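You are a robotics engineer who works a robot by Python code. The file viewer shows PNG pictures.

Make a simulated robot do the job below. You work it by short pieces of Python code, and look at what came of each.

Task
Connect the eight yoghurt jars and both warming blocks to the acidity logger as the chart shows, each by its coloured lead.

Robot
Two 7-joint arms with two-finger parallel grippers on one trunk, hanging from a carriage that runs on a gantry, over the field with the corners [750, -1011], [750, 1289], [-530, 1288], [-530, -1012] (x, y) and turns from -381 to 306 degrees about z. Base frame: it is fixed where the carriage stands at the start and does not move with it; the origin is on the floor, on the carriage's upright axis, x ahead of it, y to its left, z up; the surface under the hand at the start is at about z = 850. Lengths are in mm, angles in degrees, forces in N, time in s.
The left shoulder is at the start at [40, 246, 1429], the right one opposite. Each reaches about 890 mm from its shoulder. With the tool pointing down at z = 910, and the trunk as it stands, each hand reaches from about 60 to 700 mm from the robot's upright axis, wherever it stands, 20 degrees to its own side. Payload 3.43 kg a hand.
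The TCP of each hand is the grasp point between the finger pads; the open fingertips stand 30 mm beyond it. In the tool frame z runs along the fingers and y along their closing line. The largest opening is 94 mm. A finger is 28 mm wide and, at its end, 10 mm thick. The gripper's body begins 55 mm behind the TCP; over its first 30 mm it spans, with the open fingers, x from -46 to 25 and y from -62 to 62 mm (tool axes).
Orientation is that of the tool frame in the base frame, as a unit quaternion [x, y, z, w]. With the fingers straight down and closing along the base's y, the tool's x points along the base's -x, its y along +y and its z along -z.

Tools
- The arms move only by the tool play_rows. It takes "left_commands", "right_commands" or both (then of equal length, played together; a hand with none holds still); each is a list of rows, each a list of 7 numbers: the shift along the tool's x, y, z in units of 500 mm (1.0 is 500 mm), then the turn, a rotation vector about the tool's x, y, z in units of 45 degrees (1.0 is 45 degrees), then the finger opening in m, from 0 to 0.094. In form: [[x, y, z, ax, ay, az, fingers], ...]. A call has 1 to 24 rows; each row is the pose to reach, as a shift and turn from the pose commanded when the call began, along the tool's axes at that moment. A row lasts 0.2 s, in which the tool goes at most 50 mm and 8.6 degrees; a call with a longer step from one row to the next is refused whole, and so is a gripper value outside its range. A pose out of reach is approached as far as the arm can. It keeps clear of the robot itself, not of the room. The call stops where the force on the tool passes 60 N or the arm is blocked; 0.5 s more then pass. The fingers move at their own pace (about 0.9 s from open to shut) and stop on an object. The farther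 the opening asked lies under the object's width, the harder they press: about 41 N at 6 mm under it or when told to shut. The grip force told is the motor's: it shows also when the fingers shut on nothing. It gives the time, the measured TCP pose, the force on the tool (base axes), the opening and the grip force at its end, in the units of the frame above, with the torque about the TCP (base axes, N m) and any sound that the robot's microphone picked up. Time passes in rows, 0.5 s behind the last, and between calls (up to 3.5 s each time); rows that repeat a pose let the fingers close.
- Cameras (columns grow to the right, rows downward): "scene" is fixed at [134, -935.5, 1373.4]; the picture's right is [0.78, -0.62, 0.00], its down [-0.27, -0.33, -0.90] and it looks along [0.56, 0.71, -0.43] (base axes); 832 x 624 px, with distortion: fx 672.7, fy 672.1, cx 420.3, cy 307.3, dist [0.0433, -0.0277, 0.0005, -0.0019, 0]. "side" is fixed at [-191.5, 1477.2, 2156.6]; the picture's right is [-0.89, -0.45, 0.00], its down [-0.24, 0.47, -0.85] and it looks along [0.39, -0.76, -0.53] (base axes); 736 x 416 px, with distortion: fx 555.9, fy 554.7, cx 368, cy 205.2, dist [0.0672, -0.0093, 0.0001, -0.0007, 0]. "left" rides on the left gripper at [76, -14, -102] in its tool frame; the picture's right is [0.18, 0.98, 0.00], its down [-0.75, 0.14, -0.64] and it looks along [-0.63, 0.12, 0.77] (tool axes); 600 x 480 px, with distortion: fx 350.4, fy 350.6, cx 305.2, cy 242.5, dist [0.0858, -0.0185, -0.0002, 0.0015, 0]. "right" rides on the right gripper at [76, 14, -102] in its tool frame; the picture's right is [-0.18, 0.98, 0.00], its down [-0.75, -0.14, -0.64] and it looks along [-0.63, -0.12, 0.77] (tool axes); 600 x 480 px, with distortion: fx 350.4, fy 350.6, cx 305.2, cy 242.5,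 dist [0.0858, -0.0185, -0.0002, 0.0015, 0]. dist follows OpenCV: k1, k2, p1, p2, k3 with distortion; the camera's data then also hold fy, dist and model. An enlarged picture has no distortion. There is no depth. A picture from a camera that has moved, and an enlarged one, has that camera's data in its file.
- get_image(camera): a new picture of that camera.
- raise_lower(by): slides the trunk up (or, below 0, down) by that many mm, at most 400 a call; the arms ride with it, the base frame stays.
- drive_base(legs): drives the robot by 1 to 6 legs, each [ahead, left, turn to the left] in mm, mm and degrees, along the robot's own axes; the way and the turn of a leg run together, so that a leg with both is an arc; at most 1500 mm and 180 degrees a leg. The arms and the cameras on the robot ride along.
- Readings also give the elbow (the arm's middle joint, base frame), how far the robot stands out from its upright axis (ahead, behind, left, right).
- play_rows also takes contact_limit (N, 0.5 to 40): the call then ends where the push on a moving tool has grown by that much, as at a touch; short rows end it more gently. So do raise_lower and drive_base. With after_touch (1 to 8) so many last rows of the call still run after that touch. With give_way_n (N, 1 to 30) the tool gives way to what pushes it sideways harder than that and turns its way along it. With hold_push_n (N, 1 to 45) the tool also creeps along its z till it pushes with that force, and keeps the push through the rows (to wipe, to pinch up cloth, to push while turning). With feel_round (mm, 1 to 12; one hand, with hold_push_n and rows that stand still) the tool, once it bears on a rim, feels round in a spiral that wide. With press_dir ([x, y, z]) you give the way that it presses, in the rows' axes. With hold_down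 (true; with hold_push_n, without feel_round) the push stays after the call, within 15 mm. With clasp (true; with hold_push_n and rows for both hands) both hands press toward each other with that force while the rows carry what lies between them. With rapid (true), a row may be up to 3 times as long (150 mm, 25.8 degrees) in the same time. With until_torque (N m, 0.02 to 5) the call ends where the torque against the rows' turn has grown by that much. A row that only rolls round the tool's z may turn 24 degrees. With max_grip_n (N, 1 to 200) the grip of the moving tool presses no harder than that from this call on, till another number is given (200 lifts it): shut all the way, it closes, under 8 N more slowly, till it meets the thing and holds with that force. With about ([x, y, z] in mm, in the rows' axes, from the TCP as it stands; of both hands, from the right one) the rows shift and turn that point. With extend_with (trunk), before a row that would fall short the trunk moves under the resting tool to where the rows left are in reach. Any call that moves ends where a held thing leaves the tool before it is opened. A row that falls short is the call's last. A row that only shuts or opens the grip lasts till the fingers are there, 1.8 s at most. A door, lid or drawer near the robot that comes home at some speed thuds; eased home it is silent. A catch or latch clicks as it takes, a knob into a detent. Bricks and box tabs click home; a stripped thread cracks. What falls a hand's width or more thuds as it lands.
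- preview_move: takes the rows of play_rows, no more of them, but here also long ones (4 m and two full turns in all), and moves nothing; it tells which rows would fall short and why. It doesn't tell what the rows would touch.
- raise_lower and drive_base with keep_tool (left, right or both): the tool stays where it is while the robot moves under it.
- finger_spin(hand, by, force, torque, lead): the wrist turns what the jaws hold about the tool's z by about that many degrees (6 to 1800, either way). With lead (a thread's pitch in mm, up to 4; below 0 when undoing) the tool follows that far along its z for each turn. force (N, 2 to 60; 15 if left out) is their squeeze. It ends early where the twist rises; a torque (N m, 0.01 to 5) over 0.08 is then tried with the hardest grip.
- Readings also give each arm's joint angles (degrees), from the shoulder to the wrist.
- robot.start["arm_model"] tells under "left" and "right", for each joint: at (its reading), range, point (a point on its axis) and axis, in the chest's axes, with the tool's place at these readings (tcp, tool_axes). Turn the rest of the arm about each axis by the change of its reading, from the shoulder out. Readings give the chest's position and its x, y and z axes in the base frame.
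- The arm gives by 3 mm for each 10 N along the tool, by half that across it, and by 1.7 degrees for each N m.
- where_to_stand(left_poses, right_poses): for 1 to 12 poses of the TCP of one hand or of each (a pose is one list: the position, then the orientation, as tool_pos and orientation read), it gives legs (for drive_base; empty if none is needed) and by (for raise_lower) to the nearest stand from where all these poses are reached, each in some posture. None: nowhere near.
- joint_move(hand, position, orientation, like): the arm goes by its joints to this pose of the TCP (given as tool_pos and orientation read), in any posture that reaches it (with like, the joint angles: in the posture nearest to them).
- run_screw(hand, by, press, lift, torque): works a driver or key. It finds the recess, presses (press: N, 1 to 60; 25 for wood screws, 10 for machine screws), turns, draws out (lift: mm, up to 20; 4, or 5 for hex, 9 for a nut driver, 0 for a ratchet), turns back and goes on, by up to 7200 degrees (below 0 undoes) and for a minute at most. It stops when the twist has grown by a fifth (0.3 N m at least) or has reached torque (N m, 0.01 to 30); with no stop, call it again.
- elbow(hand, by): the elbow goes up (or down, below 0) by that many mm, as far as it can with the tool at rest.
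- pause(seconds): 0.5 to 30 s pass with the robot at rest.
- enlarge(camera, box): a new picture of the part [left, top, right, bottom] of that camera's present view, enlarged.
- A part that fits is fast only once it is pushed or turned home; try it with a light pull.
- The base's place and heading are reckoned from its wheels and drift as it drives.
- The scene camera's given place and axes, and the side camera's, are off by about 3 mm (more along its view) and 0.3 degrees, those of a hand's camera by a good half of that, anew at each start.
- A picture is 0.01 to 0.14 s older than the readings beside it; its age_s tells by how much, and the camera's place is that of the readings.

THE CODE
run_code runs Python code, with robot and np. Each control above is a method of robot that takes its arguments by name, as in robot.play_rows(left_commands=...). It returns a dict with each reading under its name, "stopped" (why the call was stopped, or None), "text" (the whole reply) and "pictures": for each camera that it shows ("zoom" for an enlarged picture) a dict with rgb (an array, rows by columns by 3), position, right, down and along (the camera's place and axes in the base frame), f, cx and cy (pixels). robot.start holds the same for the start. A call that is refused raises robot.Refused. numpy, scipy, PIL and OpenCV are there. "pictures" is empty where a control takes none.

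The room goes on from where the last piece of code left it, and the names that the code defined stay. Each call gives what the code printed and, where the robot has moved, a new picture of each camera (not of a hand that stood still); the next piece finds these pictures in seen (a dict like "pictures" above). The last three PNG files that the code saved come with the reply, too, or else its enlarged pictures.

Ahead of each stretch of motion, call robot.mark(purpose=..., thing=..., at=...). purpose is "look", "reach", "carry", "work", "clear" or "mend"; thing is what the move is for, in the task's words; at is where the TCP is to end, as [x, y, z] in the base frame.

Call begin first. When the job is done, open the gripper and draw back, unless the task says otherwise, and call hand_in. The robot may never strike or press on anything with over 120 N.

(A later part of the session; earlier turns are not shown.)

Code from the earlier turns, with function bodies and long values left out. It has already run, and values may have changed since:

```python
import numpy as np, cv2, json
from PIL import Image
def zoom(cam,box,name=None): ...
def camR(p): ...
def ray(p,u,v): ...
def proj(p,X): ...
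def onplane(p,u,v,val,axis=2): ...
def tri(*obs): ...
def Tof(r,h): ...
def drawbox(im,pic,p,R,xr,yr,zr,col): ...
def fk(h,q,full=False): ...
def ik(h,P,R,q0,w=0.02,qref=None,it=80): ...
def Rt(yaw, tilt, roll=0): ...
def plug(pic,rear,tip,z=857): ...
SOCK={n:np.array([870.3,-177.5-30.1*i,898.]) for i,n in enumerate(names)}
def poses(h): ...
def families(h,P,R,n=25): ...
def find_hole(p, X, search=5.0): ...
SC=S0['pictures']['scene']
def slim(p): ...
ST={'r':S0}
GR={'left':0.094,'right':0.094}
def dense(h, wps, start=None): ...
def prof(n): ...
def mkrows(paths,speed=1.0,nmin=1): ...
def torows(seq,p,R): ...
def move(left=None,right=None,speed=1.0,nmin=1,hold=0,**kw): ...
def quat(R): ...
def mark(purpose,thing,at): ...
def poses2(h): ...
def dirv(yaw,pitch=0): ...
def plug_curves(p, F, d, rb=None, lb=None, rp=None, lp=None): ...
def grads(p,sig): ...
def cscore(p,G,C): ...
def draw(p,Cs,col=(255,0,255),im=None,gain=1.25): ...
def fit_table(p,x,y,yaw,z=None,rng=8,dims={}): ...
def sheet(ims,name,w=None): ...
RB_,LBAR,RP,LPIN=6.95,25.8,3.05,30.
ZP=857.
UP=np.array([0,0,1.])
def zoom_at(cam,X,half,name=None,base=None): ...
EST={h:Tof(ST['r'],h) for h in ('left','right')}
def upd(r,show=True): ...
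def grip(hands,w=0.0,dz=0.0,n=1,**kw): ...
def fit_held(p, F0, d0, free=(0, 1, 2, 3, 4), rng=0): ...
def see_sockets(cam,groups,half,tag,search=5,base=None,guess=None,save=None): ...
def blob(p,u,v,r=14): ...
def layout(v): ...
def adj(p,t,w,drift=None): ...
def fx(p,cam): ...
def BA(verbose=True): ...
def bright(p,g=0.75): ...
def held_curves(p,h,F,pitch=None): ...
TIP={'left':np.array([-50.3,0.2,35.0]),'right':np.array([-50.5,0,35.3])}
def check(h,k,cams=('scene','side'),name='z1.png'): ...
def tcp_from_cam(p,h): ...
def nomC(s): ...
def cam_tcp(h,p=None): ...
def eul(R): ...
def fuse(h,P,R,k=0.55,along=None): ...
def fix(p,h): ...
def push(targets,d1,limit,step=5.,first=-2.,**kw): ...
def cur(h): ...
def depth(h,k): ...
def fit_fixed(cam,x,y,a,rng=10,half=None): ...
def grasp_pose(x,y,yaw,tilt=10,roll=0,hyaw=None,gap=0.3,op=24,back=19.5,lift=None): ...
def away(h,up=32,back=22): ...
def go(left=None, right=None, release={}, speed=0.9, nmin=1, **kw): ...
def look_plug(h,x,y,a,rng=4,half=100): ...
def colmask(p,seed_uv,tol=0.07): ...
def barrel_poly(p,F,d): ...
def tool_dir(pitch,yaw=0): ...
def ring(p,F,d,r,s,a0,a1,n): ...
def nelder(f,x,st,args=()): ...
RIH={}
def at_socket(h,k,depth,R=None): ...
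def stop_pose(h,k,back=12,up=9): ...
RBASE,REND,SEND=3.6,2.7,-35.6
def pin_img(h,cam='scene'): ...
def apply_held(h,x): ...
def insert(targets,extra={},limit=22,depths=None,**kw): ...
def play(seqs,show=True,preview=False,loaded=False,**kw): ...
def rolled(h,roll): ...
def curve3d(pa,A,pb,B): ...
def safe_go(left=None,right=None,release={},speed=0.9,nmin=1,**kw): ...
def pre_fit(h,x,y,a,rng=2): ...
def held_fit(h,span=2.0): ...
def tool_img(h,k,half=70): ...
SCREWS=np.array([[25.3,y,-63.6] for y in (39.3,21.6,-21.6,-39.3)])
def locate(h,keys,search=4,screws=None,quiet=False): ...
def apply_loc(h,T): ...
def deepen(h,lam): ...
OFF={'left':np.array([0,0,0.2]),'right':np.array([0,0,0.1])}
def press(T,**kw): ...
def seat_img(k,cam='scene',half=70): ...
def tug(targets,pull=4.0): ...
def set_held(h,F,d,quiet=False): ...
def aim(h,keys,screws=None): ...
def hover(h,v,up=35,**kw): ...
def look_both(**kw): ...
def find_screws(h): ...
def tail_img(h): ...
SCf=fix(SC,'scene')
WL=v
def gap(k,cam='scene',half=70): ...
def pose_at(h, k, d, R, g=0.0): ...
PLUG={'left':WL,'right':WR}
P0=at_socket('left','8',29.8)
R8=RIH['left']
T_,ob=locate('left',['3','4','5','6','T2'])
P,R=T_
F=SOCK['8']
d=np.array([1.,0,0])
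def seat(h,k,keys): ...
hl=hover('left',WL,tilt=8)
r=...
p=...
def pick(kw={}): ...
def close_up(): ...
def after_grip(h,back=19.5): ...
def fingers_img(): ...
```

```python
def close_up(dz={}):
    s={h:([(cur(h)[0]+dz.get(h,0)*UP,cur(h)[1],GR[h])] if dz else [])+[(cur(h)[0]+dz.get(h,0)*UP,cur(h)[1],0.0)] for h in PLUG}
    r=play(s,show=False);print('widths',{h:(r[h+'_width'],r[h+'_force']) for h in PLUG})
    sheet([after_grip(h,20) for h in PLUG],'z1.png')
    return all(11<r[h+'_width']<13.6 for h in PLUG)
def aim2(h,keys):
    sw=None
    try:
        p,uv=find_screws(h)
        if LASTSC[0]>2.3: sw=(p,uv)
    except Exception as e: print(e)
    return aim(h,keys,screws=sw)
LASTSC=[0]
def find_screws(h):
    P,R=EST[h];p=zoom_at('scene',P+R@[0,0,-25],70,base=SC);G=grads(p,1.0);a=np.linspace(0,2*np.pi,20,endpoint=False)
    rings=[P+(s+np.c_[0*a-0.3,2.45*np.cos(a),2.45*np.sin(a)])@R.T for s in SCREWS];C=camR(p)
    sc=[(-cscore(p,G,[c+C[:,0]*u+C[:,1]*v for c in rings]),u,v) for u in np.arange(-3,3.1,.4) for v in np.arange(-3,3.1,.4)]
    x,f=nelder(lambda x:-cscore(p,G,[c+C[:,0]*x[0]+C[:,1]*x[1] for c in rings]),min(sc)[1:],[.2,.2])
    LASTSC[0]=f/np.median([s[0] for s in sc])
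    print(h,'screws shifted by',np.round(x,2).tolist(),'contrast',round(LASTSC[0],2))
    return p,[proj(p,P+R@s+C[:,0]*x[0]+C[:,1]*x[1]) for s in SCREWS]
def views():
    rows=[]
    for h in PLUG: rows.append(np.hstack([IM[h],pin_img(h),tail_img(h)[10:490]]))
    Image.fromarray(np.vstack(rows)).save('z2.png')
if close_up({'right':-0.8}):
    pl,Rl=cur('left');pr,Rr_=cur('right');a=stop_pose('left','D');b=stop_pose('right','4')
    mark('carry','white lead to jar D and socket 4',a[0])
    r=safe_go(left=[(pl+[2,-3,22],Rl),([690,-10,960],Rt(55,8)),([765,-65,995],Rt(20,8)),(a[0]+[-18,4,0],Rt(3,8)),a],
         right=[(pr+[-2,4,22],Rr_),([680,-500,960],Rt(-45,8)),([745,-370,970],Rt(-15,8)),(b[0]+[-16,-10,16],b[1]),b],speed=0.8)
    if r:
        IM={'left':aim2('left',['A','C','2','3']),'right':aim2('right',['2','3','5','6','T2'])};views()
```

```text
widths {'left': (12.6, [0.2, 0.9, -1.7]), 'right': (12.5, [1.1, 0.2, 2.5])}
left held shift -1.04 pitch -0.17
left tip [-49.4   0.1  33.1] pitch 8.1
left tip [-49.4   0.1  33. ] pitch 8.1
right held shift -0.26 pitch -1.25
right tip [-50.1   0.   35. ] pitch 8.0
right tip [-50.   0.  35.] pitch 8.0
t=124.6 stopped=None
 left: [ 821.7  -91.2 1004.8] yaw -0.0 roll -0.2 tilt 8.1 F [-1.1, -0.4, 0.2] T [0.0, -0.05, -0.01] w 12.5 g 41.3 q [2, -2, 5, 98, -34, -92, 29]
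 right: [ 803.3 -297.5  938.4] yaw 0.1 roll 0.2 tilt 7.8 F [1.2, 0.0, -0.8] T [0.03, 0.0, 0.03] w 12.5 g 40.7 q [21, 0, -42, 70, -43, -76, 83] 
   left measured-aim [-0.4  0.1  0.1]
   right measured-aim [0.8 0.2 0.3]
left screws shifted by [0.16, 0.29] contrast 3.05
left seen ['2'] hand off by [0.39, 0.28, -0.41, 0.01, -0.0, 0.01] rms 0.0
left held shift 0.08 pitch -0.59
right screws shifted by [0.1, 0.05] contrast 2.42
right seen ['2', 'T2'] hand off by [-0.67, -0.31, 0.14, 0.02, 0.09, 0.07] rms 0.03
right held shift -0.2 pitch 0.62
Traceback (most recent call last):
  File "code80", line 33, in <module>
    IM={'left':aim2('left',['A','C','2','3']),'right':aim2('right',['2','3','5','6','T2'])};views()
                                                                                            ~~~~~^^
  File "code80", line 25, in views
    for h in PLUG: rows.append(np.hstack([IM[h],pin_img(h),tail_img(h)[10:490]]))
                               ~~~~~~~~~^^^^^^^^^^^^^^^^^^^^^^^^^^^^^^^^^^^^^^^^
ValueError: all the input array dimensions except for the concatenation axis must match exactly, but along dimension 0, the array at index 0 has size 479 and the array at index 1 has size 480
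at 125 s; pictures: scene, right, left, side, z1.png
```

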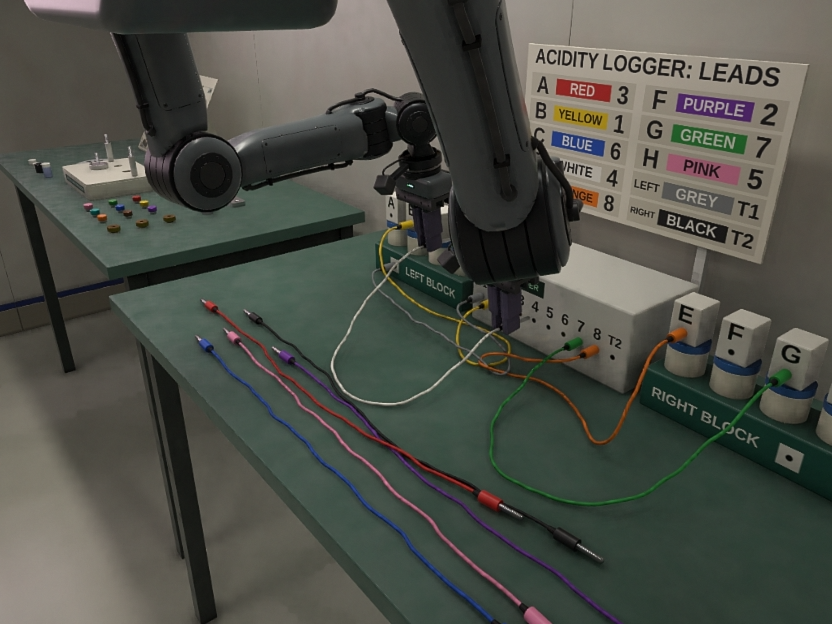

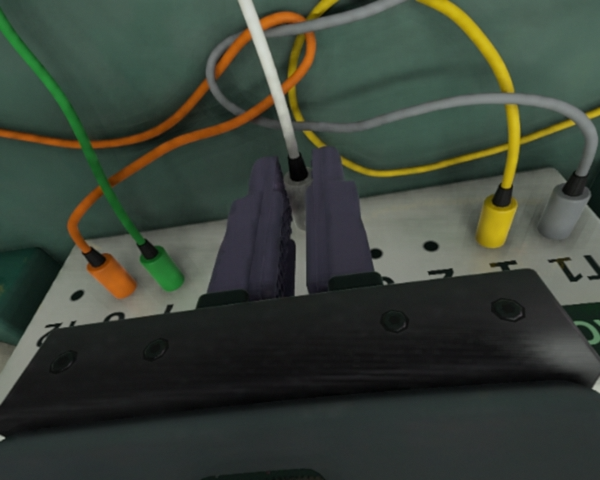

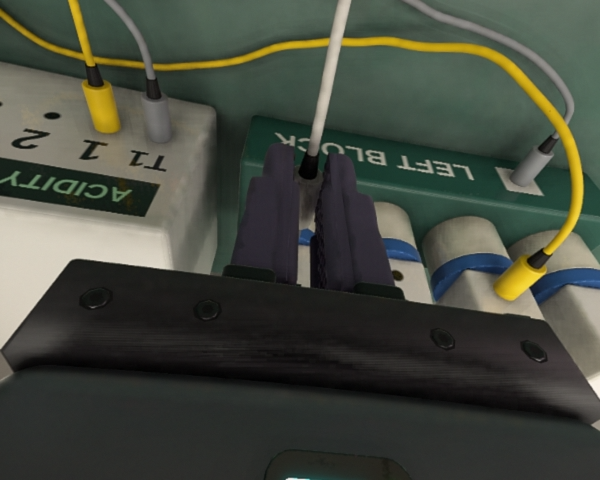

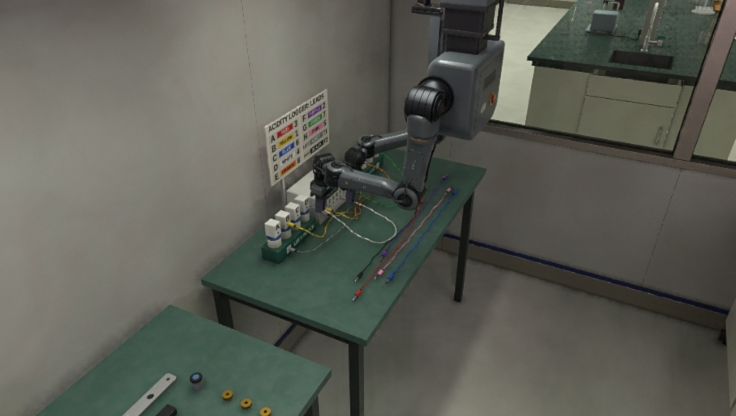

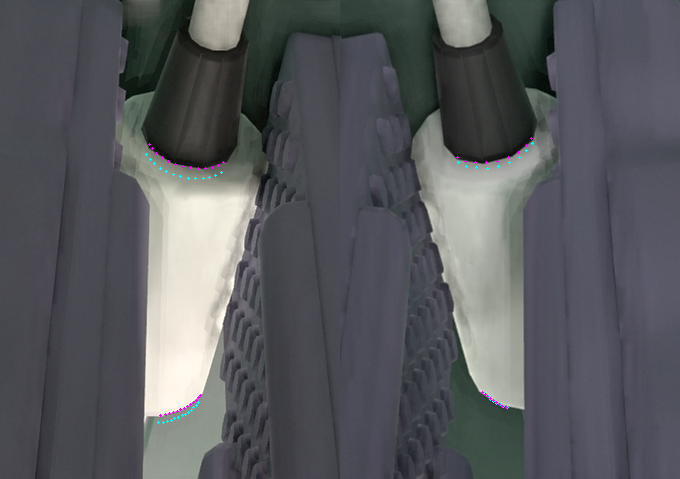

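```python
def views():
    rows=[]
    for h in PLUG: rows.append(np.hstack([IM[h][:479],pin_img(h)[:479],tail_img(h)[10:489]]))
    Image.fromarray(np.vstack(rows)).save('z2.png')
views()
Image.fromarray(pin_img('left','side')).save('z1.png')
```

```text
at 125 s; pictures: z2.png, z1.png
```

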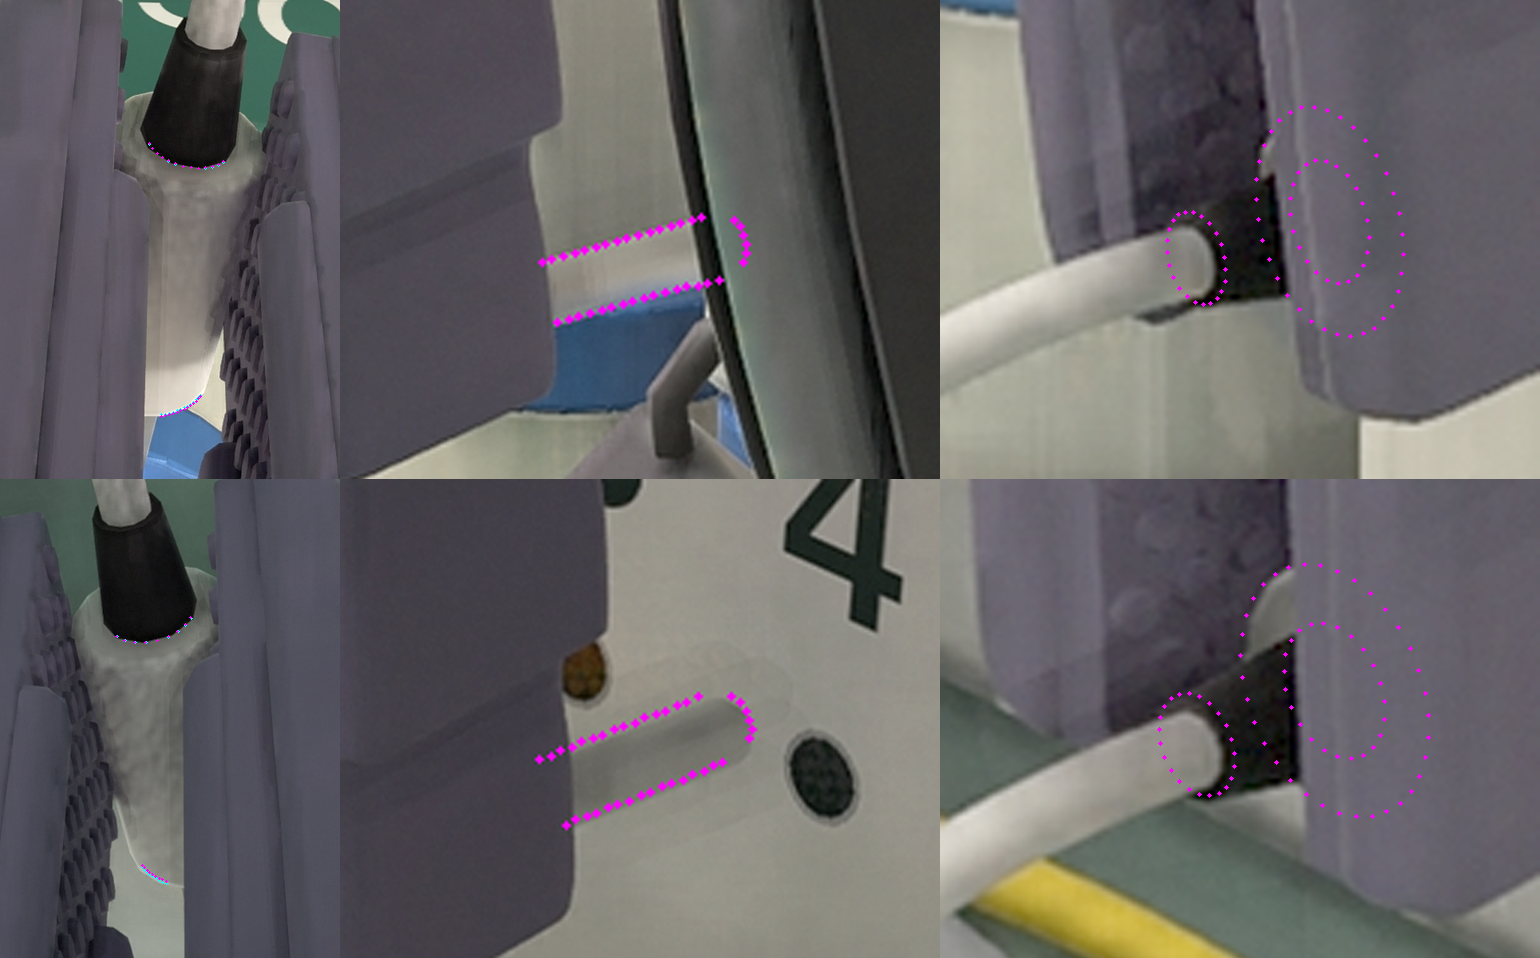

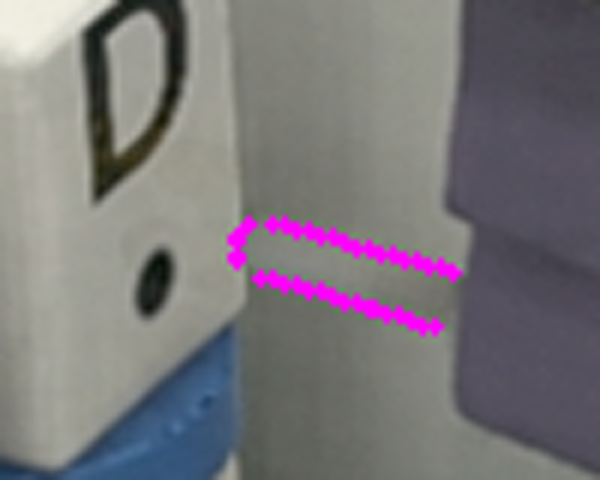

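```python
DZ=[(-5,0),(-2.5,0),(-0.5,0),(1.5,0),(3.5,0),(6,0.2),(10,0.5),(15,0.7),(20,0.7),(25,0.7),(29,0.8),(32,1.1),(34.5,1.5),(36.5,2.0),(36.5,2.0),(32,0.6)]
def insert(targets,limit=24,**kw):
    seqs={}
    for h,k in targets.items():
        P,R=cur(h);d0=(P+R@TIP[h]-SOCK[k])[0];s=[]
        if d0<-7: s=[((P+at_socket(h,k,-7))/2+[0,0,-1.5],RIH[h],0.0)]
        i0=next(i for i,(d,z) in enumerate(DZ) if d>d0+0.5)
        seqs[h]=s+[(at_socket(h,k,d)+z*UP,RIH[h],0.0) for d,z in DZ[i0:]]
    m=max(len(s) for s in seqs.values())
    for h in seqs: seqs[h]=[seqs[h][0]]*(m-len(seqs[h]))+seqs[h]
    r=play(seqs,contact_limit=limit,loaded=True,**kw)
    for h,k in targets.items(): print('  tip-socket',h,k,depth(h,k))
    return r
def tug(targets,pull=3.3):
    s={}
    for h,k in targets.items():
        P,R=cur(h);m=(-ST['r'][h+'_force'][0]+pull)/2.1
        s[h]=[(P+[-m,0,-0.33*m],R,0.0)]*2
    r=play(s,loaded=True,show=False)
    for h,k in targets.items(): print('  tug',h,k,'force',r[h+'_force'],r.get('heard'))
    return r
deepen('right',0.4)
T={'left':'D','right':'4'}
mark('work','white lead into jar D and socket 4',at_socket('left','D',30))
ok=press(T);print(ok)
ims=[seat('left','D',['C','2','3']),seat('right','4',['2','3','5','6','T2'])]
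sheet([i for i in ims if i is not None],'z1.png')
Image.fromarray(bright(fix(zoom('scene',[400,400,640,580]),'scene'))).save('z2.png')
Image.fromarray(bright(fix(zoom('scene',[190,280,430,460]),'scene'))).save('z3.png')
```

```text
right tip [-50.3   0.   35.3] pitch 8.0
t=128.3 stopped=None
 left: [863.7 -91.3 995.8] yaw 0.2 roll 0.2 tilt 8.0 F [-2.9, 0.0, -0.6] T [-0.03, 0.13, 0.01] w 12.5 g 41.0 q [9, 1, 3, 88, -31, -89, 29]
 right: [ 843.5 -296.1  927.8] yaw -0.0 roll 0.0 tilt 7.6 F [-6.1, 1.9, -0.4] T [0.08, 0.22, 0.09] w 12.5 g 40.2 q [28, -2, -43, 58, -39, -71, 79] {'heard': 'snap, snap'}
   left measured-aim [-2.4  0.1 -0.2]
   right measured-aim [-3.1  0.8 -1.2]
  tip-socket left D [29.6  0.4  0.4]
  tip-socket right 4 [28.7  0.9 -0.8]
  tug left D force [-0.5, 0.4, -1.5] None
  tug right 4 force [1.1, 1.3, 1.5] None
True
left seen ['C', '2'] hand off by [0.49, 0.28, 0.06, 0.04, 0.01, -0.04] rms 0.01
  seat left D gap 0.1 tip-socket [30.1  0.2 -0.2]
right seen ['2', '3', '6', 'T2'] hand off by [0.33, -1.13, -0.63, 0.01, 0.0, 0.01] rms 0.02
  seat right 4 gap 1.9 tip-socket [29.2  0.2 -0.9]
at 129 s; pictures: scene, right, left, side, z1.png, z2.png, z3.png
```

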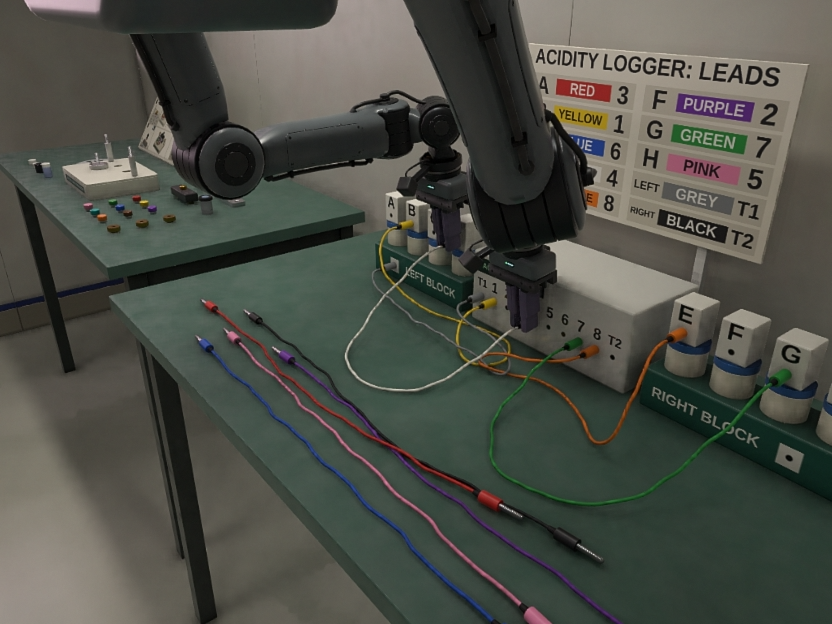

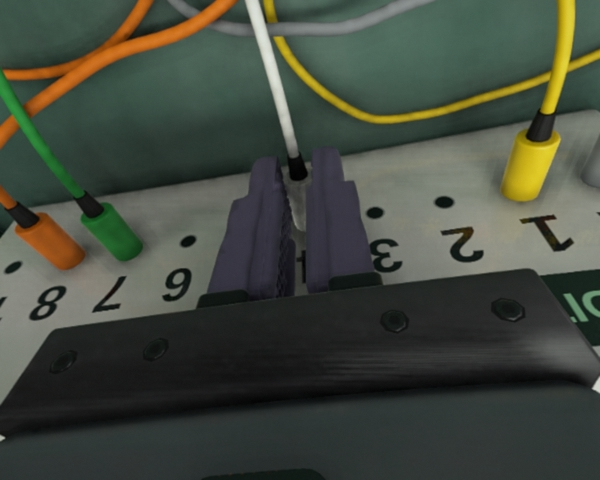

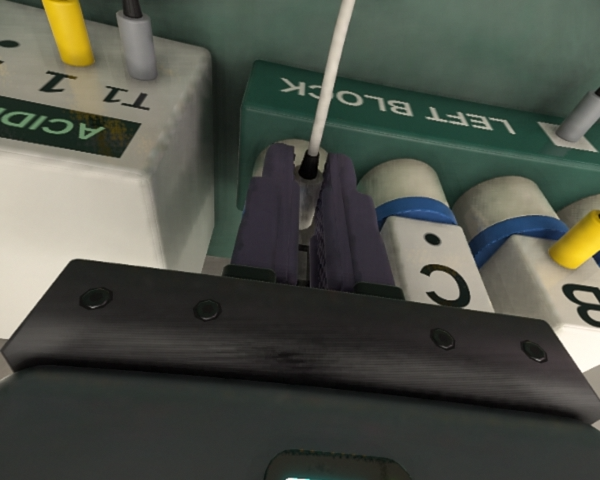

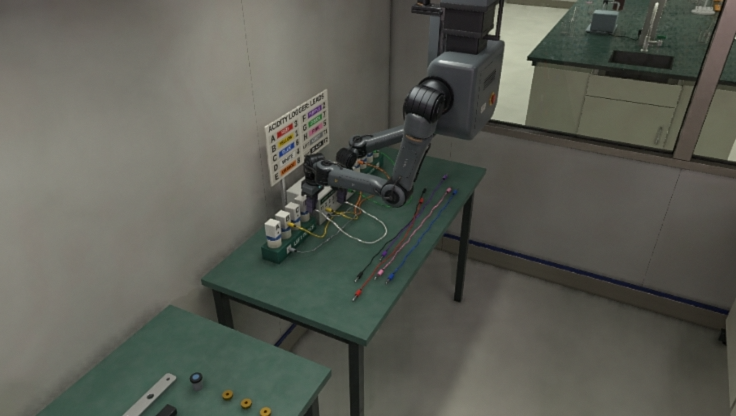

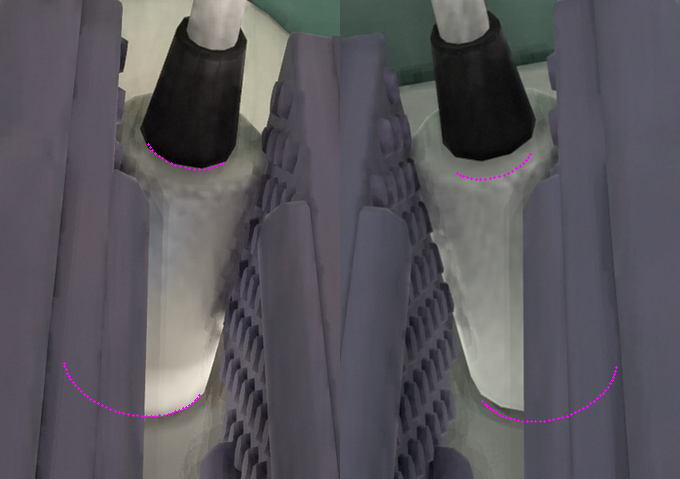

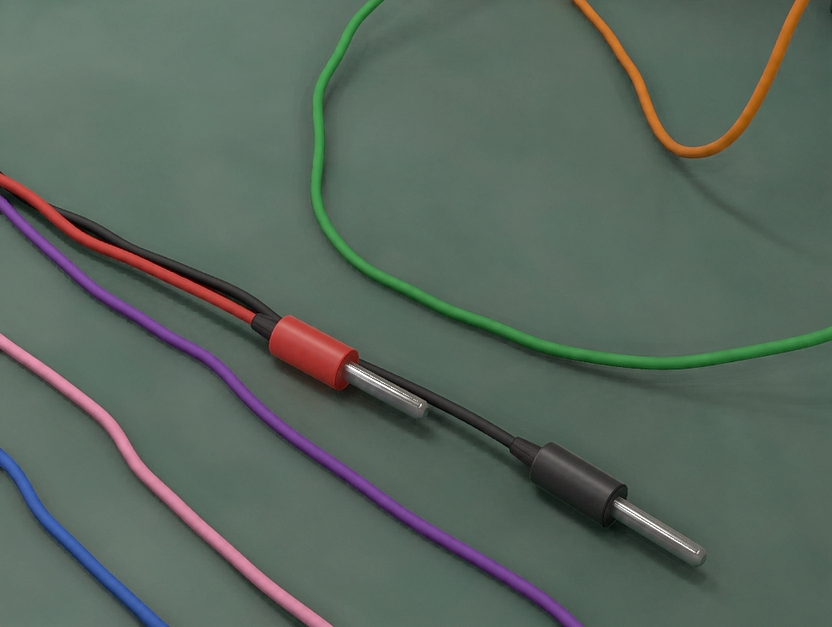

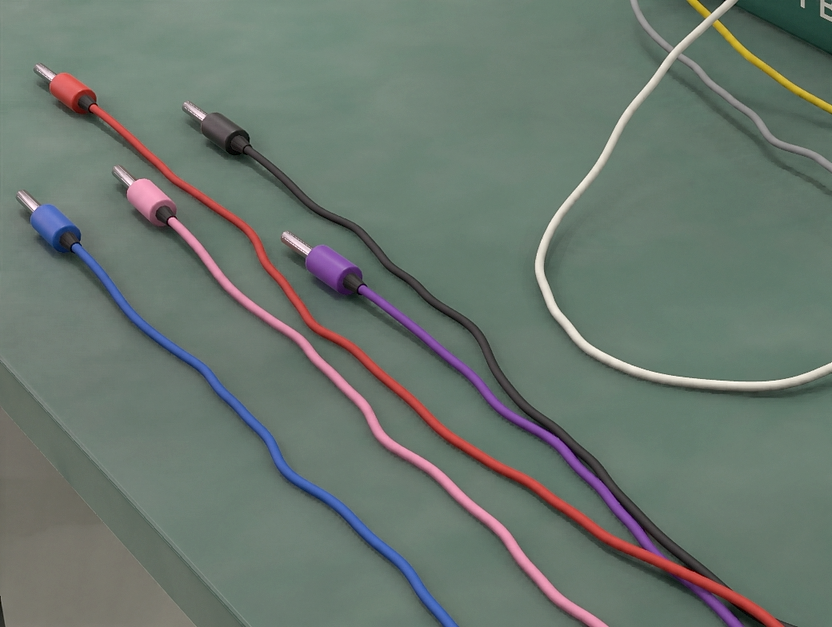

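```python
def tail_gap(k):
    p=zoom_at('scene',SOCK[k]+[-30,0,0],70,base=SC);d=np.array([1.,0,0]);G=grads(p,1.0)
    cv=lambda x:[ring(p,SOCK[k]+[-x[0],0,x[1]],d,2.1,SEND,-100,100,14),ring(p,SOCK[k]+[-x[0],0,x[1]],d,RBASE,-LBAR,-170,-90,6)]
    f=lambda x:-cscore(p,G,cv(x)[:1])
    b=min([(f((a,c)),a,c) for a in np.arange(-1,4.1,.25) for c in np.arange(-1.2,1.3,.3)]);x,sc=nelder(f,b[1:],[.2,.1])
    u,v=np.clip(proj(p,SOCK[k]+[-32,0,0]),[60,50],[772,570]).astype(int);im=cv2.resize(bright(p,0.6)[v-50:v+50,u-60:u+60],None,fx=4,fy=4,interpolation=cv2.INTER_CUBIC)
    for cs,col in ((cv((0,0)),(0,255,255)),(cv(x),(255,0,255))):
        for c in cs:
            for q in proj(p,c): cv2.circle(im,tuple(np.round((q-[u-60,v-50]+.5)*4).astype(int)),2,col,-1)
    print(k,'tail gap, dz',np.round(x,2).tolist(),round(-sc,1));return im
sheet([tail_gap(k) for k in ['4','D','7','8']],'z1.png')
```

```text
4 tail gap, dz [1.54, -1.11] 9.9
D tail gap, dz [0.33, -0.25] 11.0
7 tail gap, dz [0.12, -0.19] 7.6
8 tail gap, dz [0.63, 0.08] 9.9
at 129 s; pictures: z1.png
```

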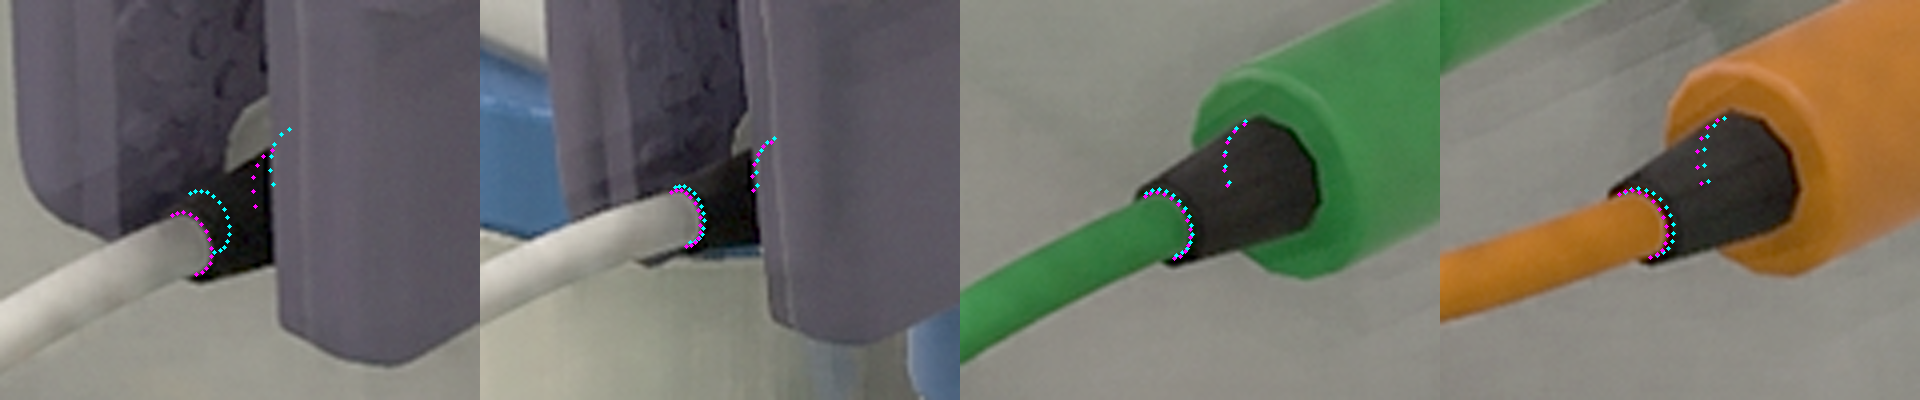

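```python
OFF['right']=np.array([0,0,1.1])
Pl,Rl=cur('left')
sr=[(at_socket('right','4',d)+z*UP,RIH['right'],0.0) for d,z in [(30,0.2),(33,1.0),(36,1.8),(38,2.3),(38,2.3),(31.5,0.5)]]
r=play({'right':sr,'left':[(Pl+[-1.8,0,-0.6],Rl,0.0)]*6},loaded=True,contact_limit=26)
tug({'right':'4'},pull=4.3)
ims=[seat('left','D',['C','2','3']),seat('right','4',['2','3','5','6','T2'])]
sheet([tail_gap(k) for k in ['4','D']],'z1.png');OFF['right']=np.array([0,0,0.1])
g=onplane(SCf,578,546,ZP);v,im,p=fit_fixed('scene',g[0],g[1],-82,rng=6,half=90);print('black R',v);BR=v
v,im2,p=fit_fixed('scene',564,74,92,rng=8);print('black L',v);BL=v
sheet([im,im2],'z2.png')
Image.fromarray(bright(fix(zoom('scene',[330,395,470,500]),'scene'))).save('z3.png')
```

```text
t=130.3 stopped=None
 left: [863.2 -91.4 996.2] yaw 0.1 roll 0.4 tilt 8.5 F [3.9, -0.8, -4.0] T [-0.01, 0.02, 0.0] w 12.5 g 41.2 q [8, 1, 2, 89, -31, -89, 29]
 right: [ 844.4 -296.7  928.1] yaw -0.1 roll -0.1 tilt 7.5 F [-2.6, 1.6, -0.2] T [0.05, 0.22, 0.05] w 12.5 g 40.8 q [29, -2, -44, 58, -41, -71, 81] 
   right measured-aim [-1.   0.7 -2.2]
   left measured-aim [ 1.2 -0.8  0.9]
  tug right 4 force [2.8, 1.3, -2.2] None
left seen ['C', '2'] hand off by [-0.12, 0.49, -0.3, 0.02, 0.0, -0.01] rms 0.0
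  seat left D gap 1.7 tip-socket [28.5 -0.   0.1]
right seen ['2', '3', '6', 'T2'] hand off by [0.67, -0.46, 0.11, 0.1, -0.0, -0.06] rms 0.02
  seat right 4 gap 0.7 tip-socket [30.3  0.1 -0.8]
4 tail gap, dz [0.43, -1.0] 10.5
D tail gap, dz [1.67, -0.31] 10.5
black R [ 583.1 -623.7  -82. ]
black L [564.5  77.8  91.1]
at 131 s; pictures: scene, side, z1.png, z2.png, z3.png
```

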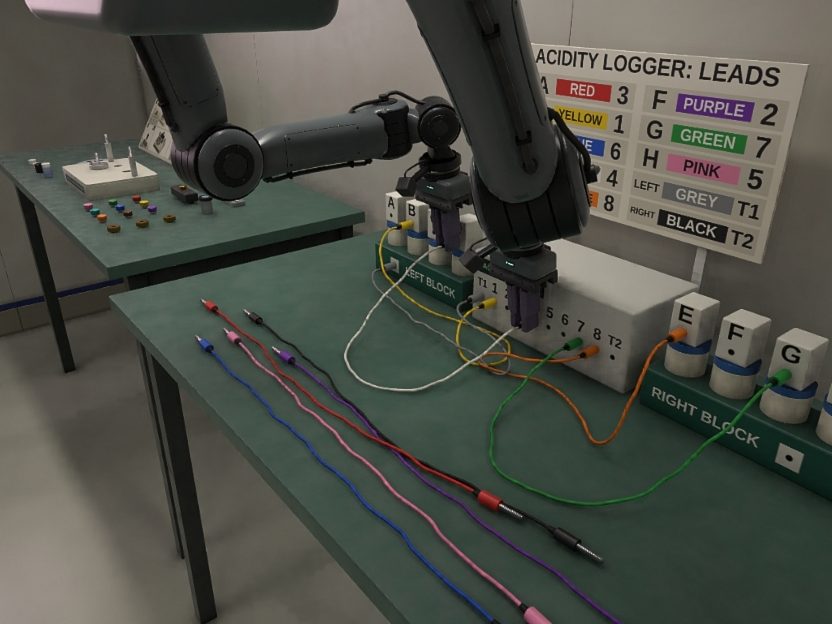

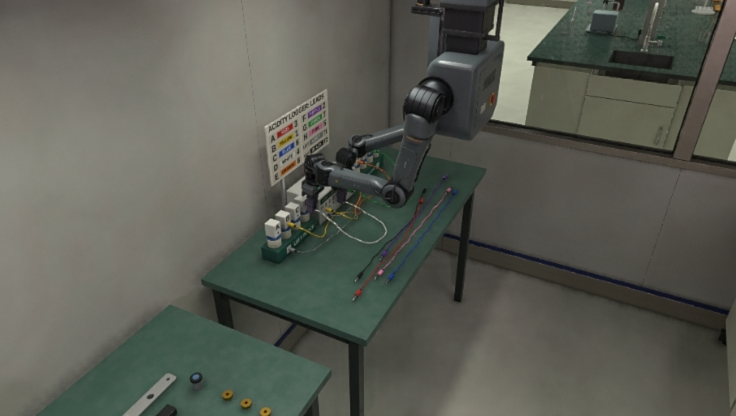

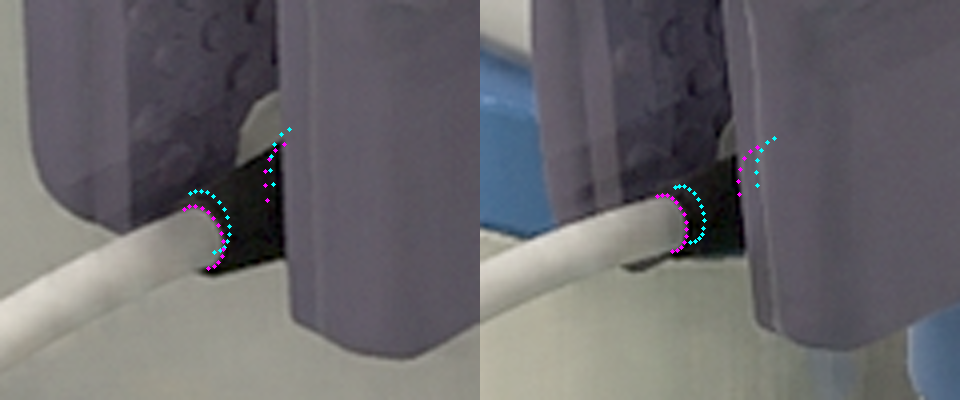

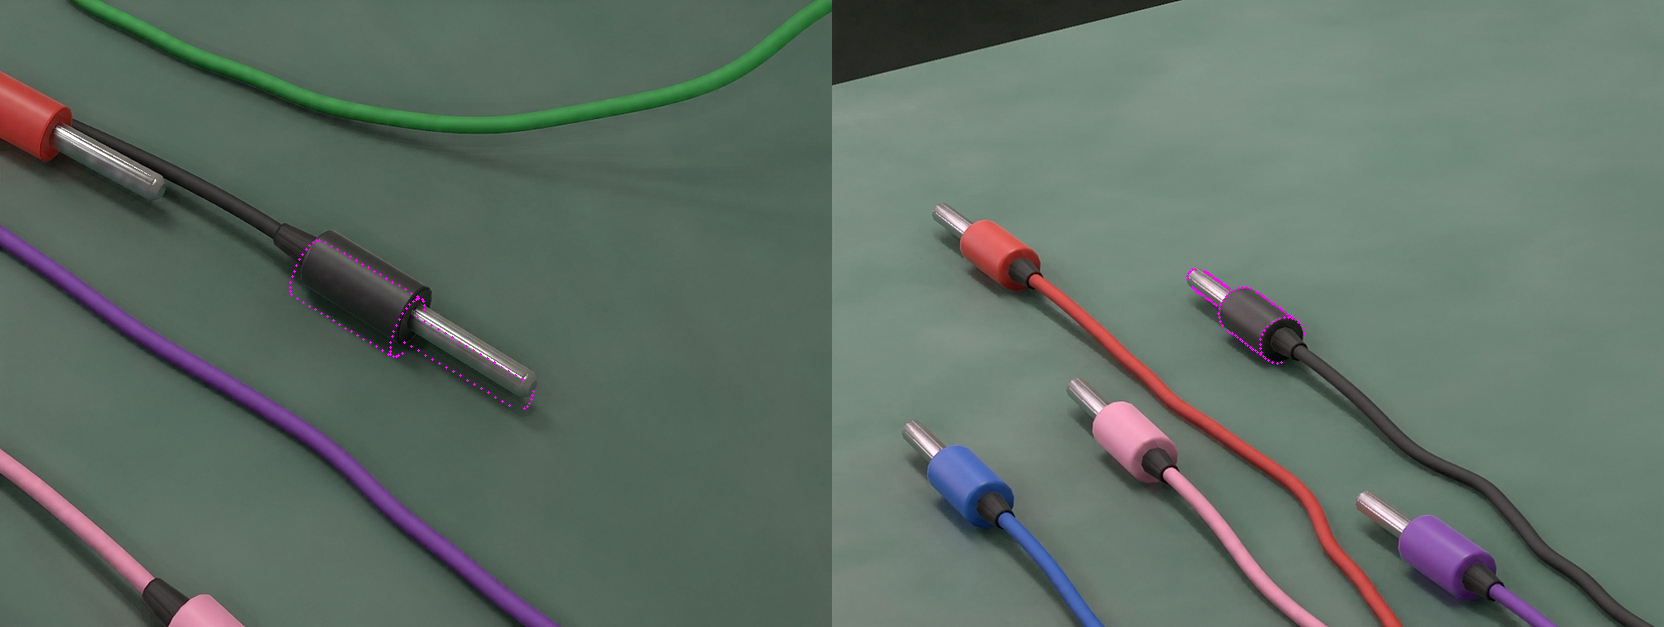

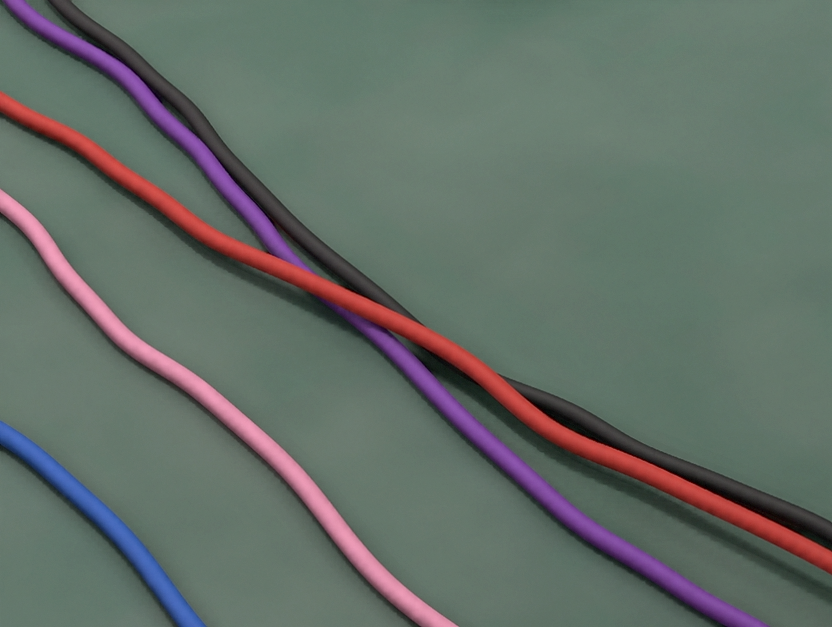

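```python
mark('mend','white lead into jar D',at_socket('left','D',30))
Pr,Rr_=cur('right')
sl=[(at_socket('left','D',d)+z*UP,RIH['left'],0.0) for d,z in [(28.5,0),(29.5,0),(31,0.4),(33,1.0),(35.5,1.8),(37,2.2),(37,2.2),(31,0.3)]]
r=play({'left':sl,'right':[(Pr,Rr_,0.020)]*8},loaded=True,contact_limit=26)
tug({'left':'D'},pull=2.5)
seat('left','D',['C','2','3']);sheet([tail_gap(k) for k in ['4','D']],'z1.png')
```

```text
t=132.8 stopped=None
 left: [864.  -90.3 995.1] yaw 0.0 roll 0.1 tilt 8.1 F [-2.6, -0.2, 0.3] T [-0.03, 0.11, -0.01] w 12.5 g 41.3 q [9, 1, 3, 89, -31, -89, 29]
 right: [ 842.5 -296.4  929.5] yaw -0.1 roll -0.1 tilt 8.0 F [0.7, 0.9, -0.5] T [-0.02, -0.02, 0.0] w 20.5 g 0.0 q [28, -2, -44, 59, -40, -70, 81] 
   left measured-aim [-0.9 -0.1  0.1]
   right measured-aim [-0.4  0.4 -0.1]
  tug left D force [4.7, -0.2, -3.3] None
left seen ['C', '2'] hand off by [0.95, 0.1, -0.36, 0.07, 0.01, -0.06] rms 0.01
  seat left D gap 0.0 tip-socket [30.4  0.2 -0.1]
4 tail gap, dz [0.42, -0.57] 10.8
D tail gap, dz [0.12, -0.08] 10.9
at 133 s; pictures: scene, right, side, z1.png
```

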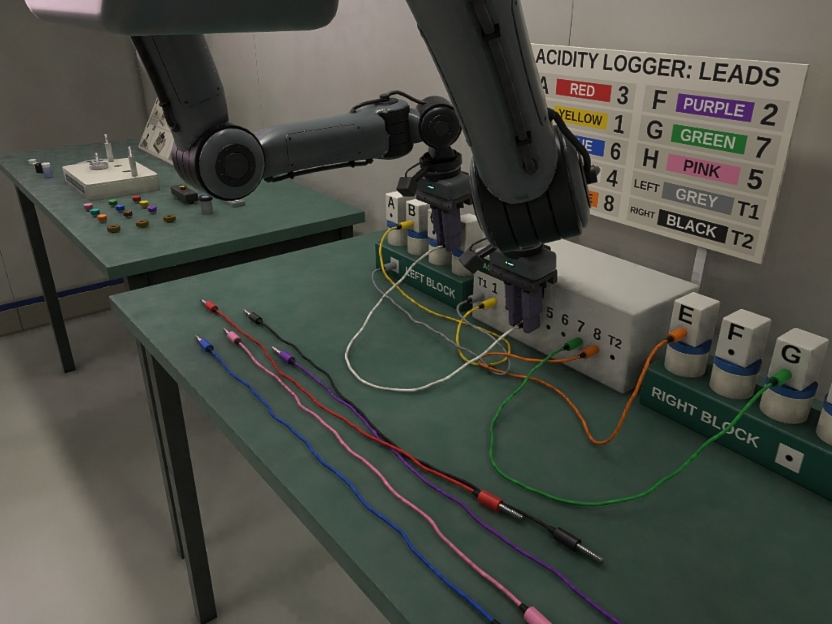

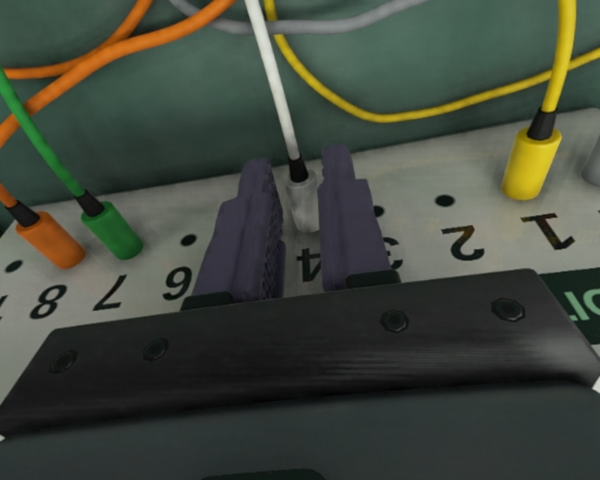

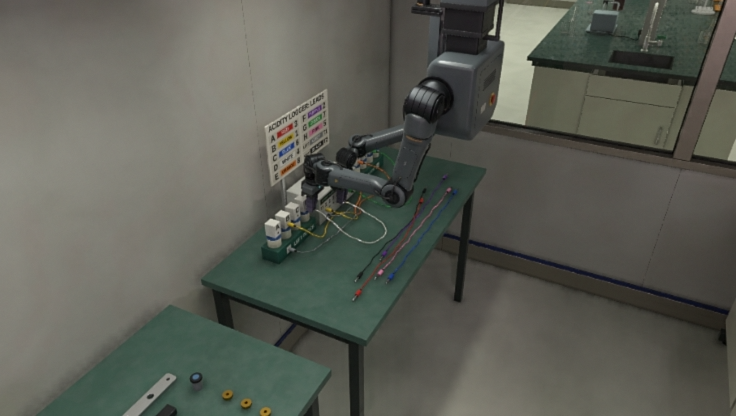

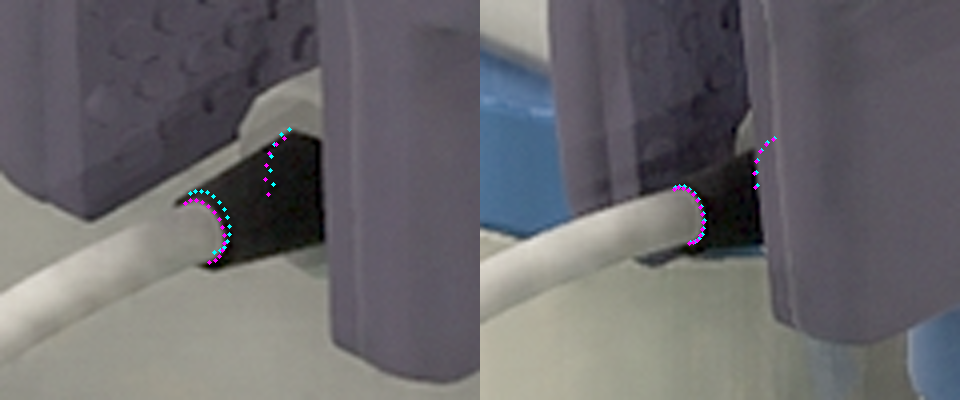

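```python
BR=np.array([586,-622.5,-82.]);PLUG={'left':BL,'right':BR}
hl=hover('left',BL,tilt=8);hr=hover('right',BR,tilt=14,back=18.5)
mark('reach','black lead',hl[0]-35*UP)
r=safe_go(left=away('left',26,22)+[([720,-30,1005],Rt(40,8),0.024),([590,45,955],Rt(82,8),0.026),(*hl,0.026)],
    right=away('right',38,22)+[([730,-400,985],Rt(-30,10),0.024),([610,-570,960],Rt(-75,13),0.026),(*hr,0.026)],release={'left':0.021})
if r: look_both()
```

```text
t=138.3 stopped=None
 left: [563.6  54.6 917.6] yaw 91.4 roll -0.0 tilt 8.0 F [0.2, -0.5, -0.5] T [0.03, -0.01, 0.01] w 26.4 g 0.1 q [-36, -2, 17, 113, -3, -77, 80]
 right: [ 581.6 -599.8  917.5] yaw -82.2 roll 0.3 tilt 14.4 F [-0.2, -0.6, 0.2] T [0.01, 0.0, 0.0] w 25.4 g 0.0 q [-27, 32, -20, 113, -21, -80, 135] 
   left measured-aim [-0.9 -0.3  0.9]
   right measured-aim [-1.4 -0.9 -0.3]
left plug [566.5  80.3  90.5] was [564.5  77.8  91.1]
right plug [ 589.1 -619.5  -83.5] was [ 586.  -622.5  -82. ]
at 138 s; pictures: scene, right, left, side, z1.png
```

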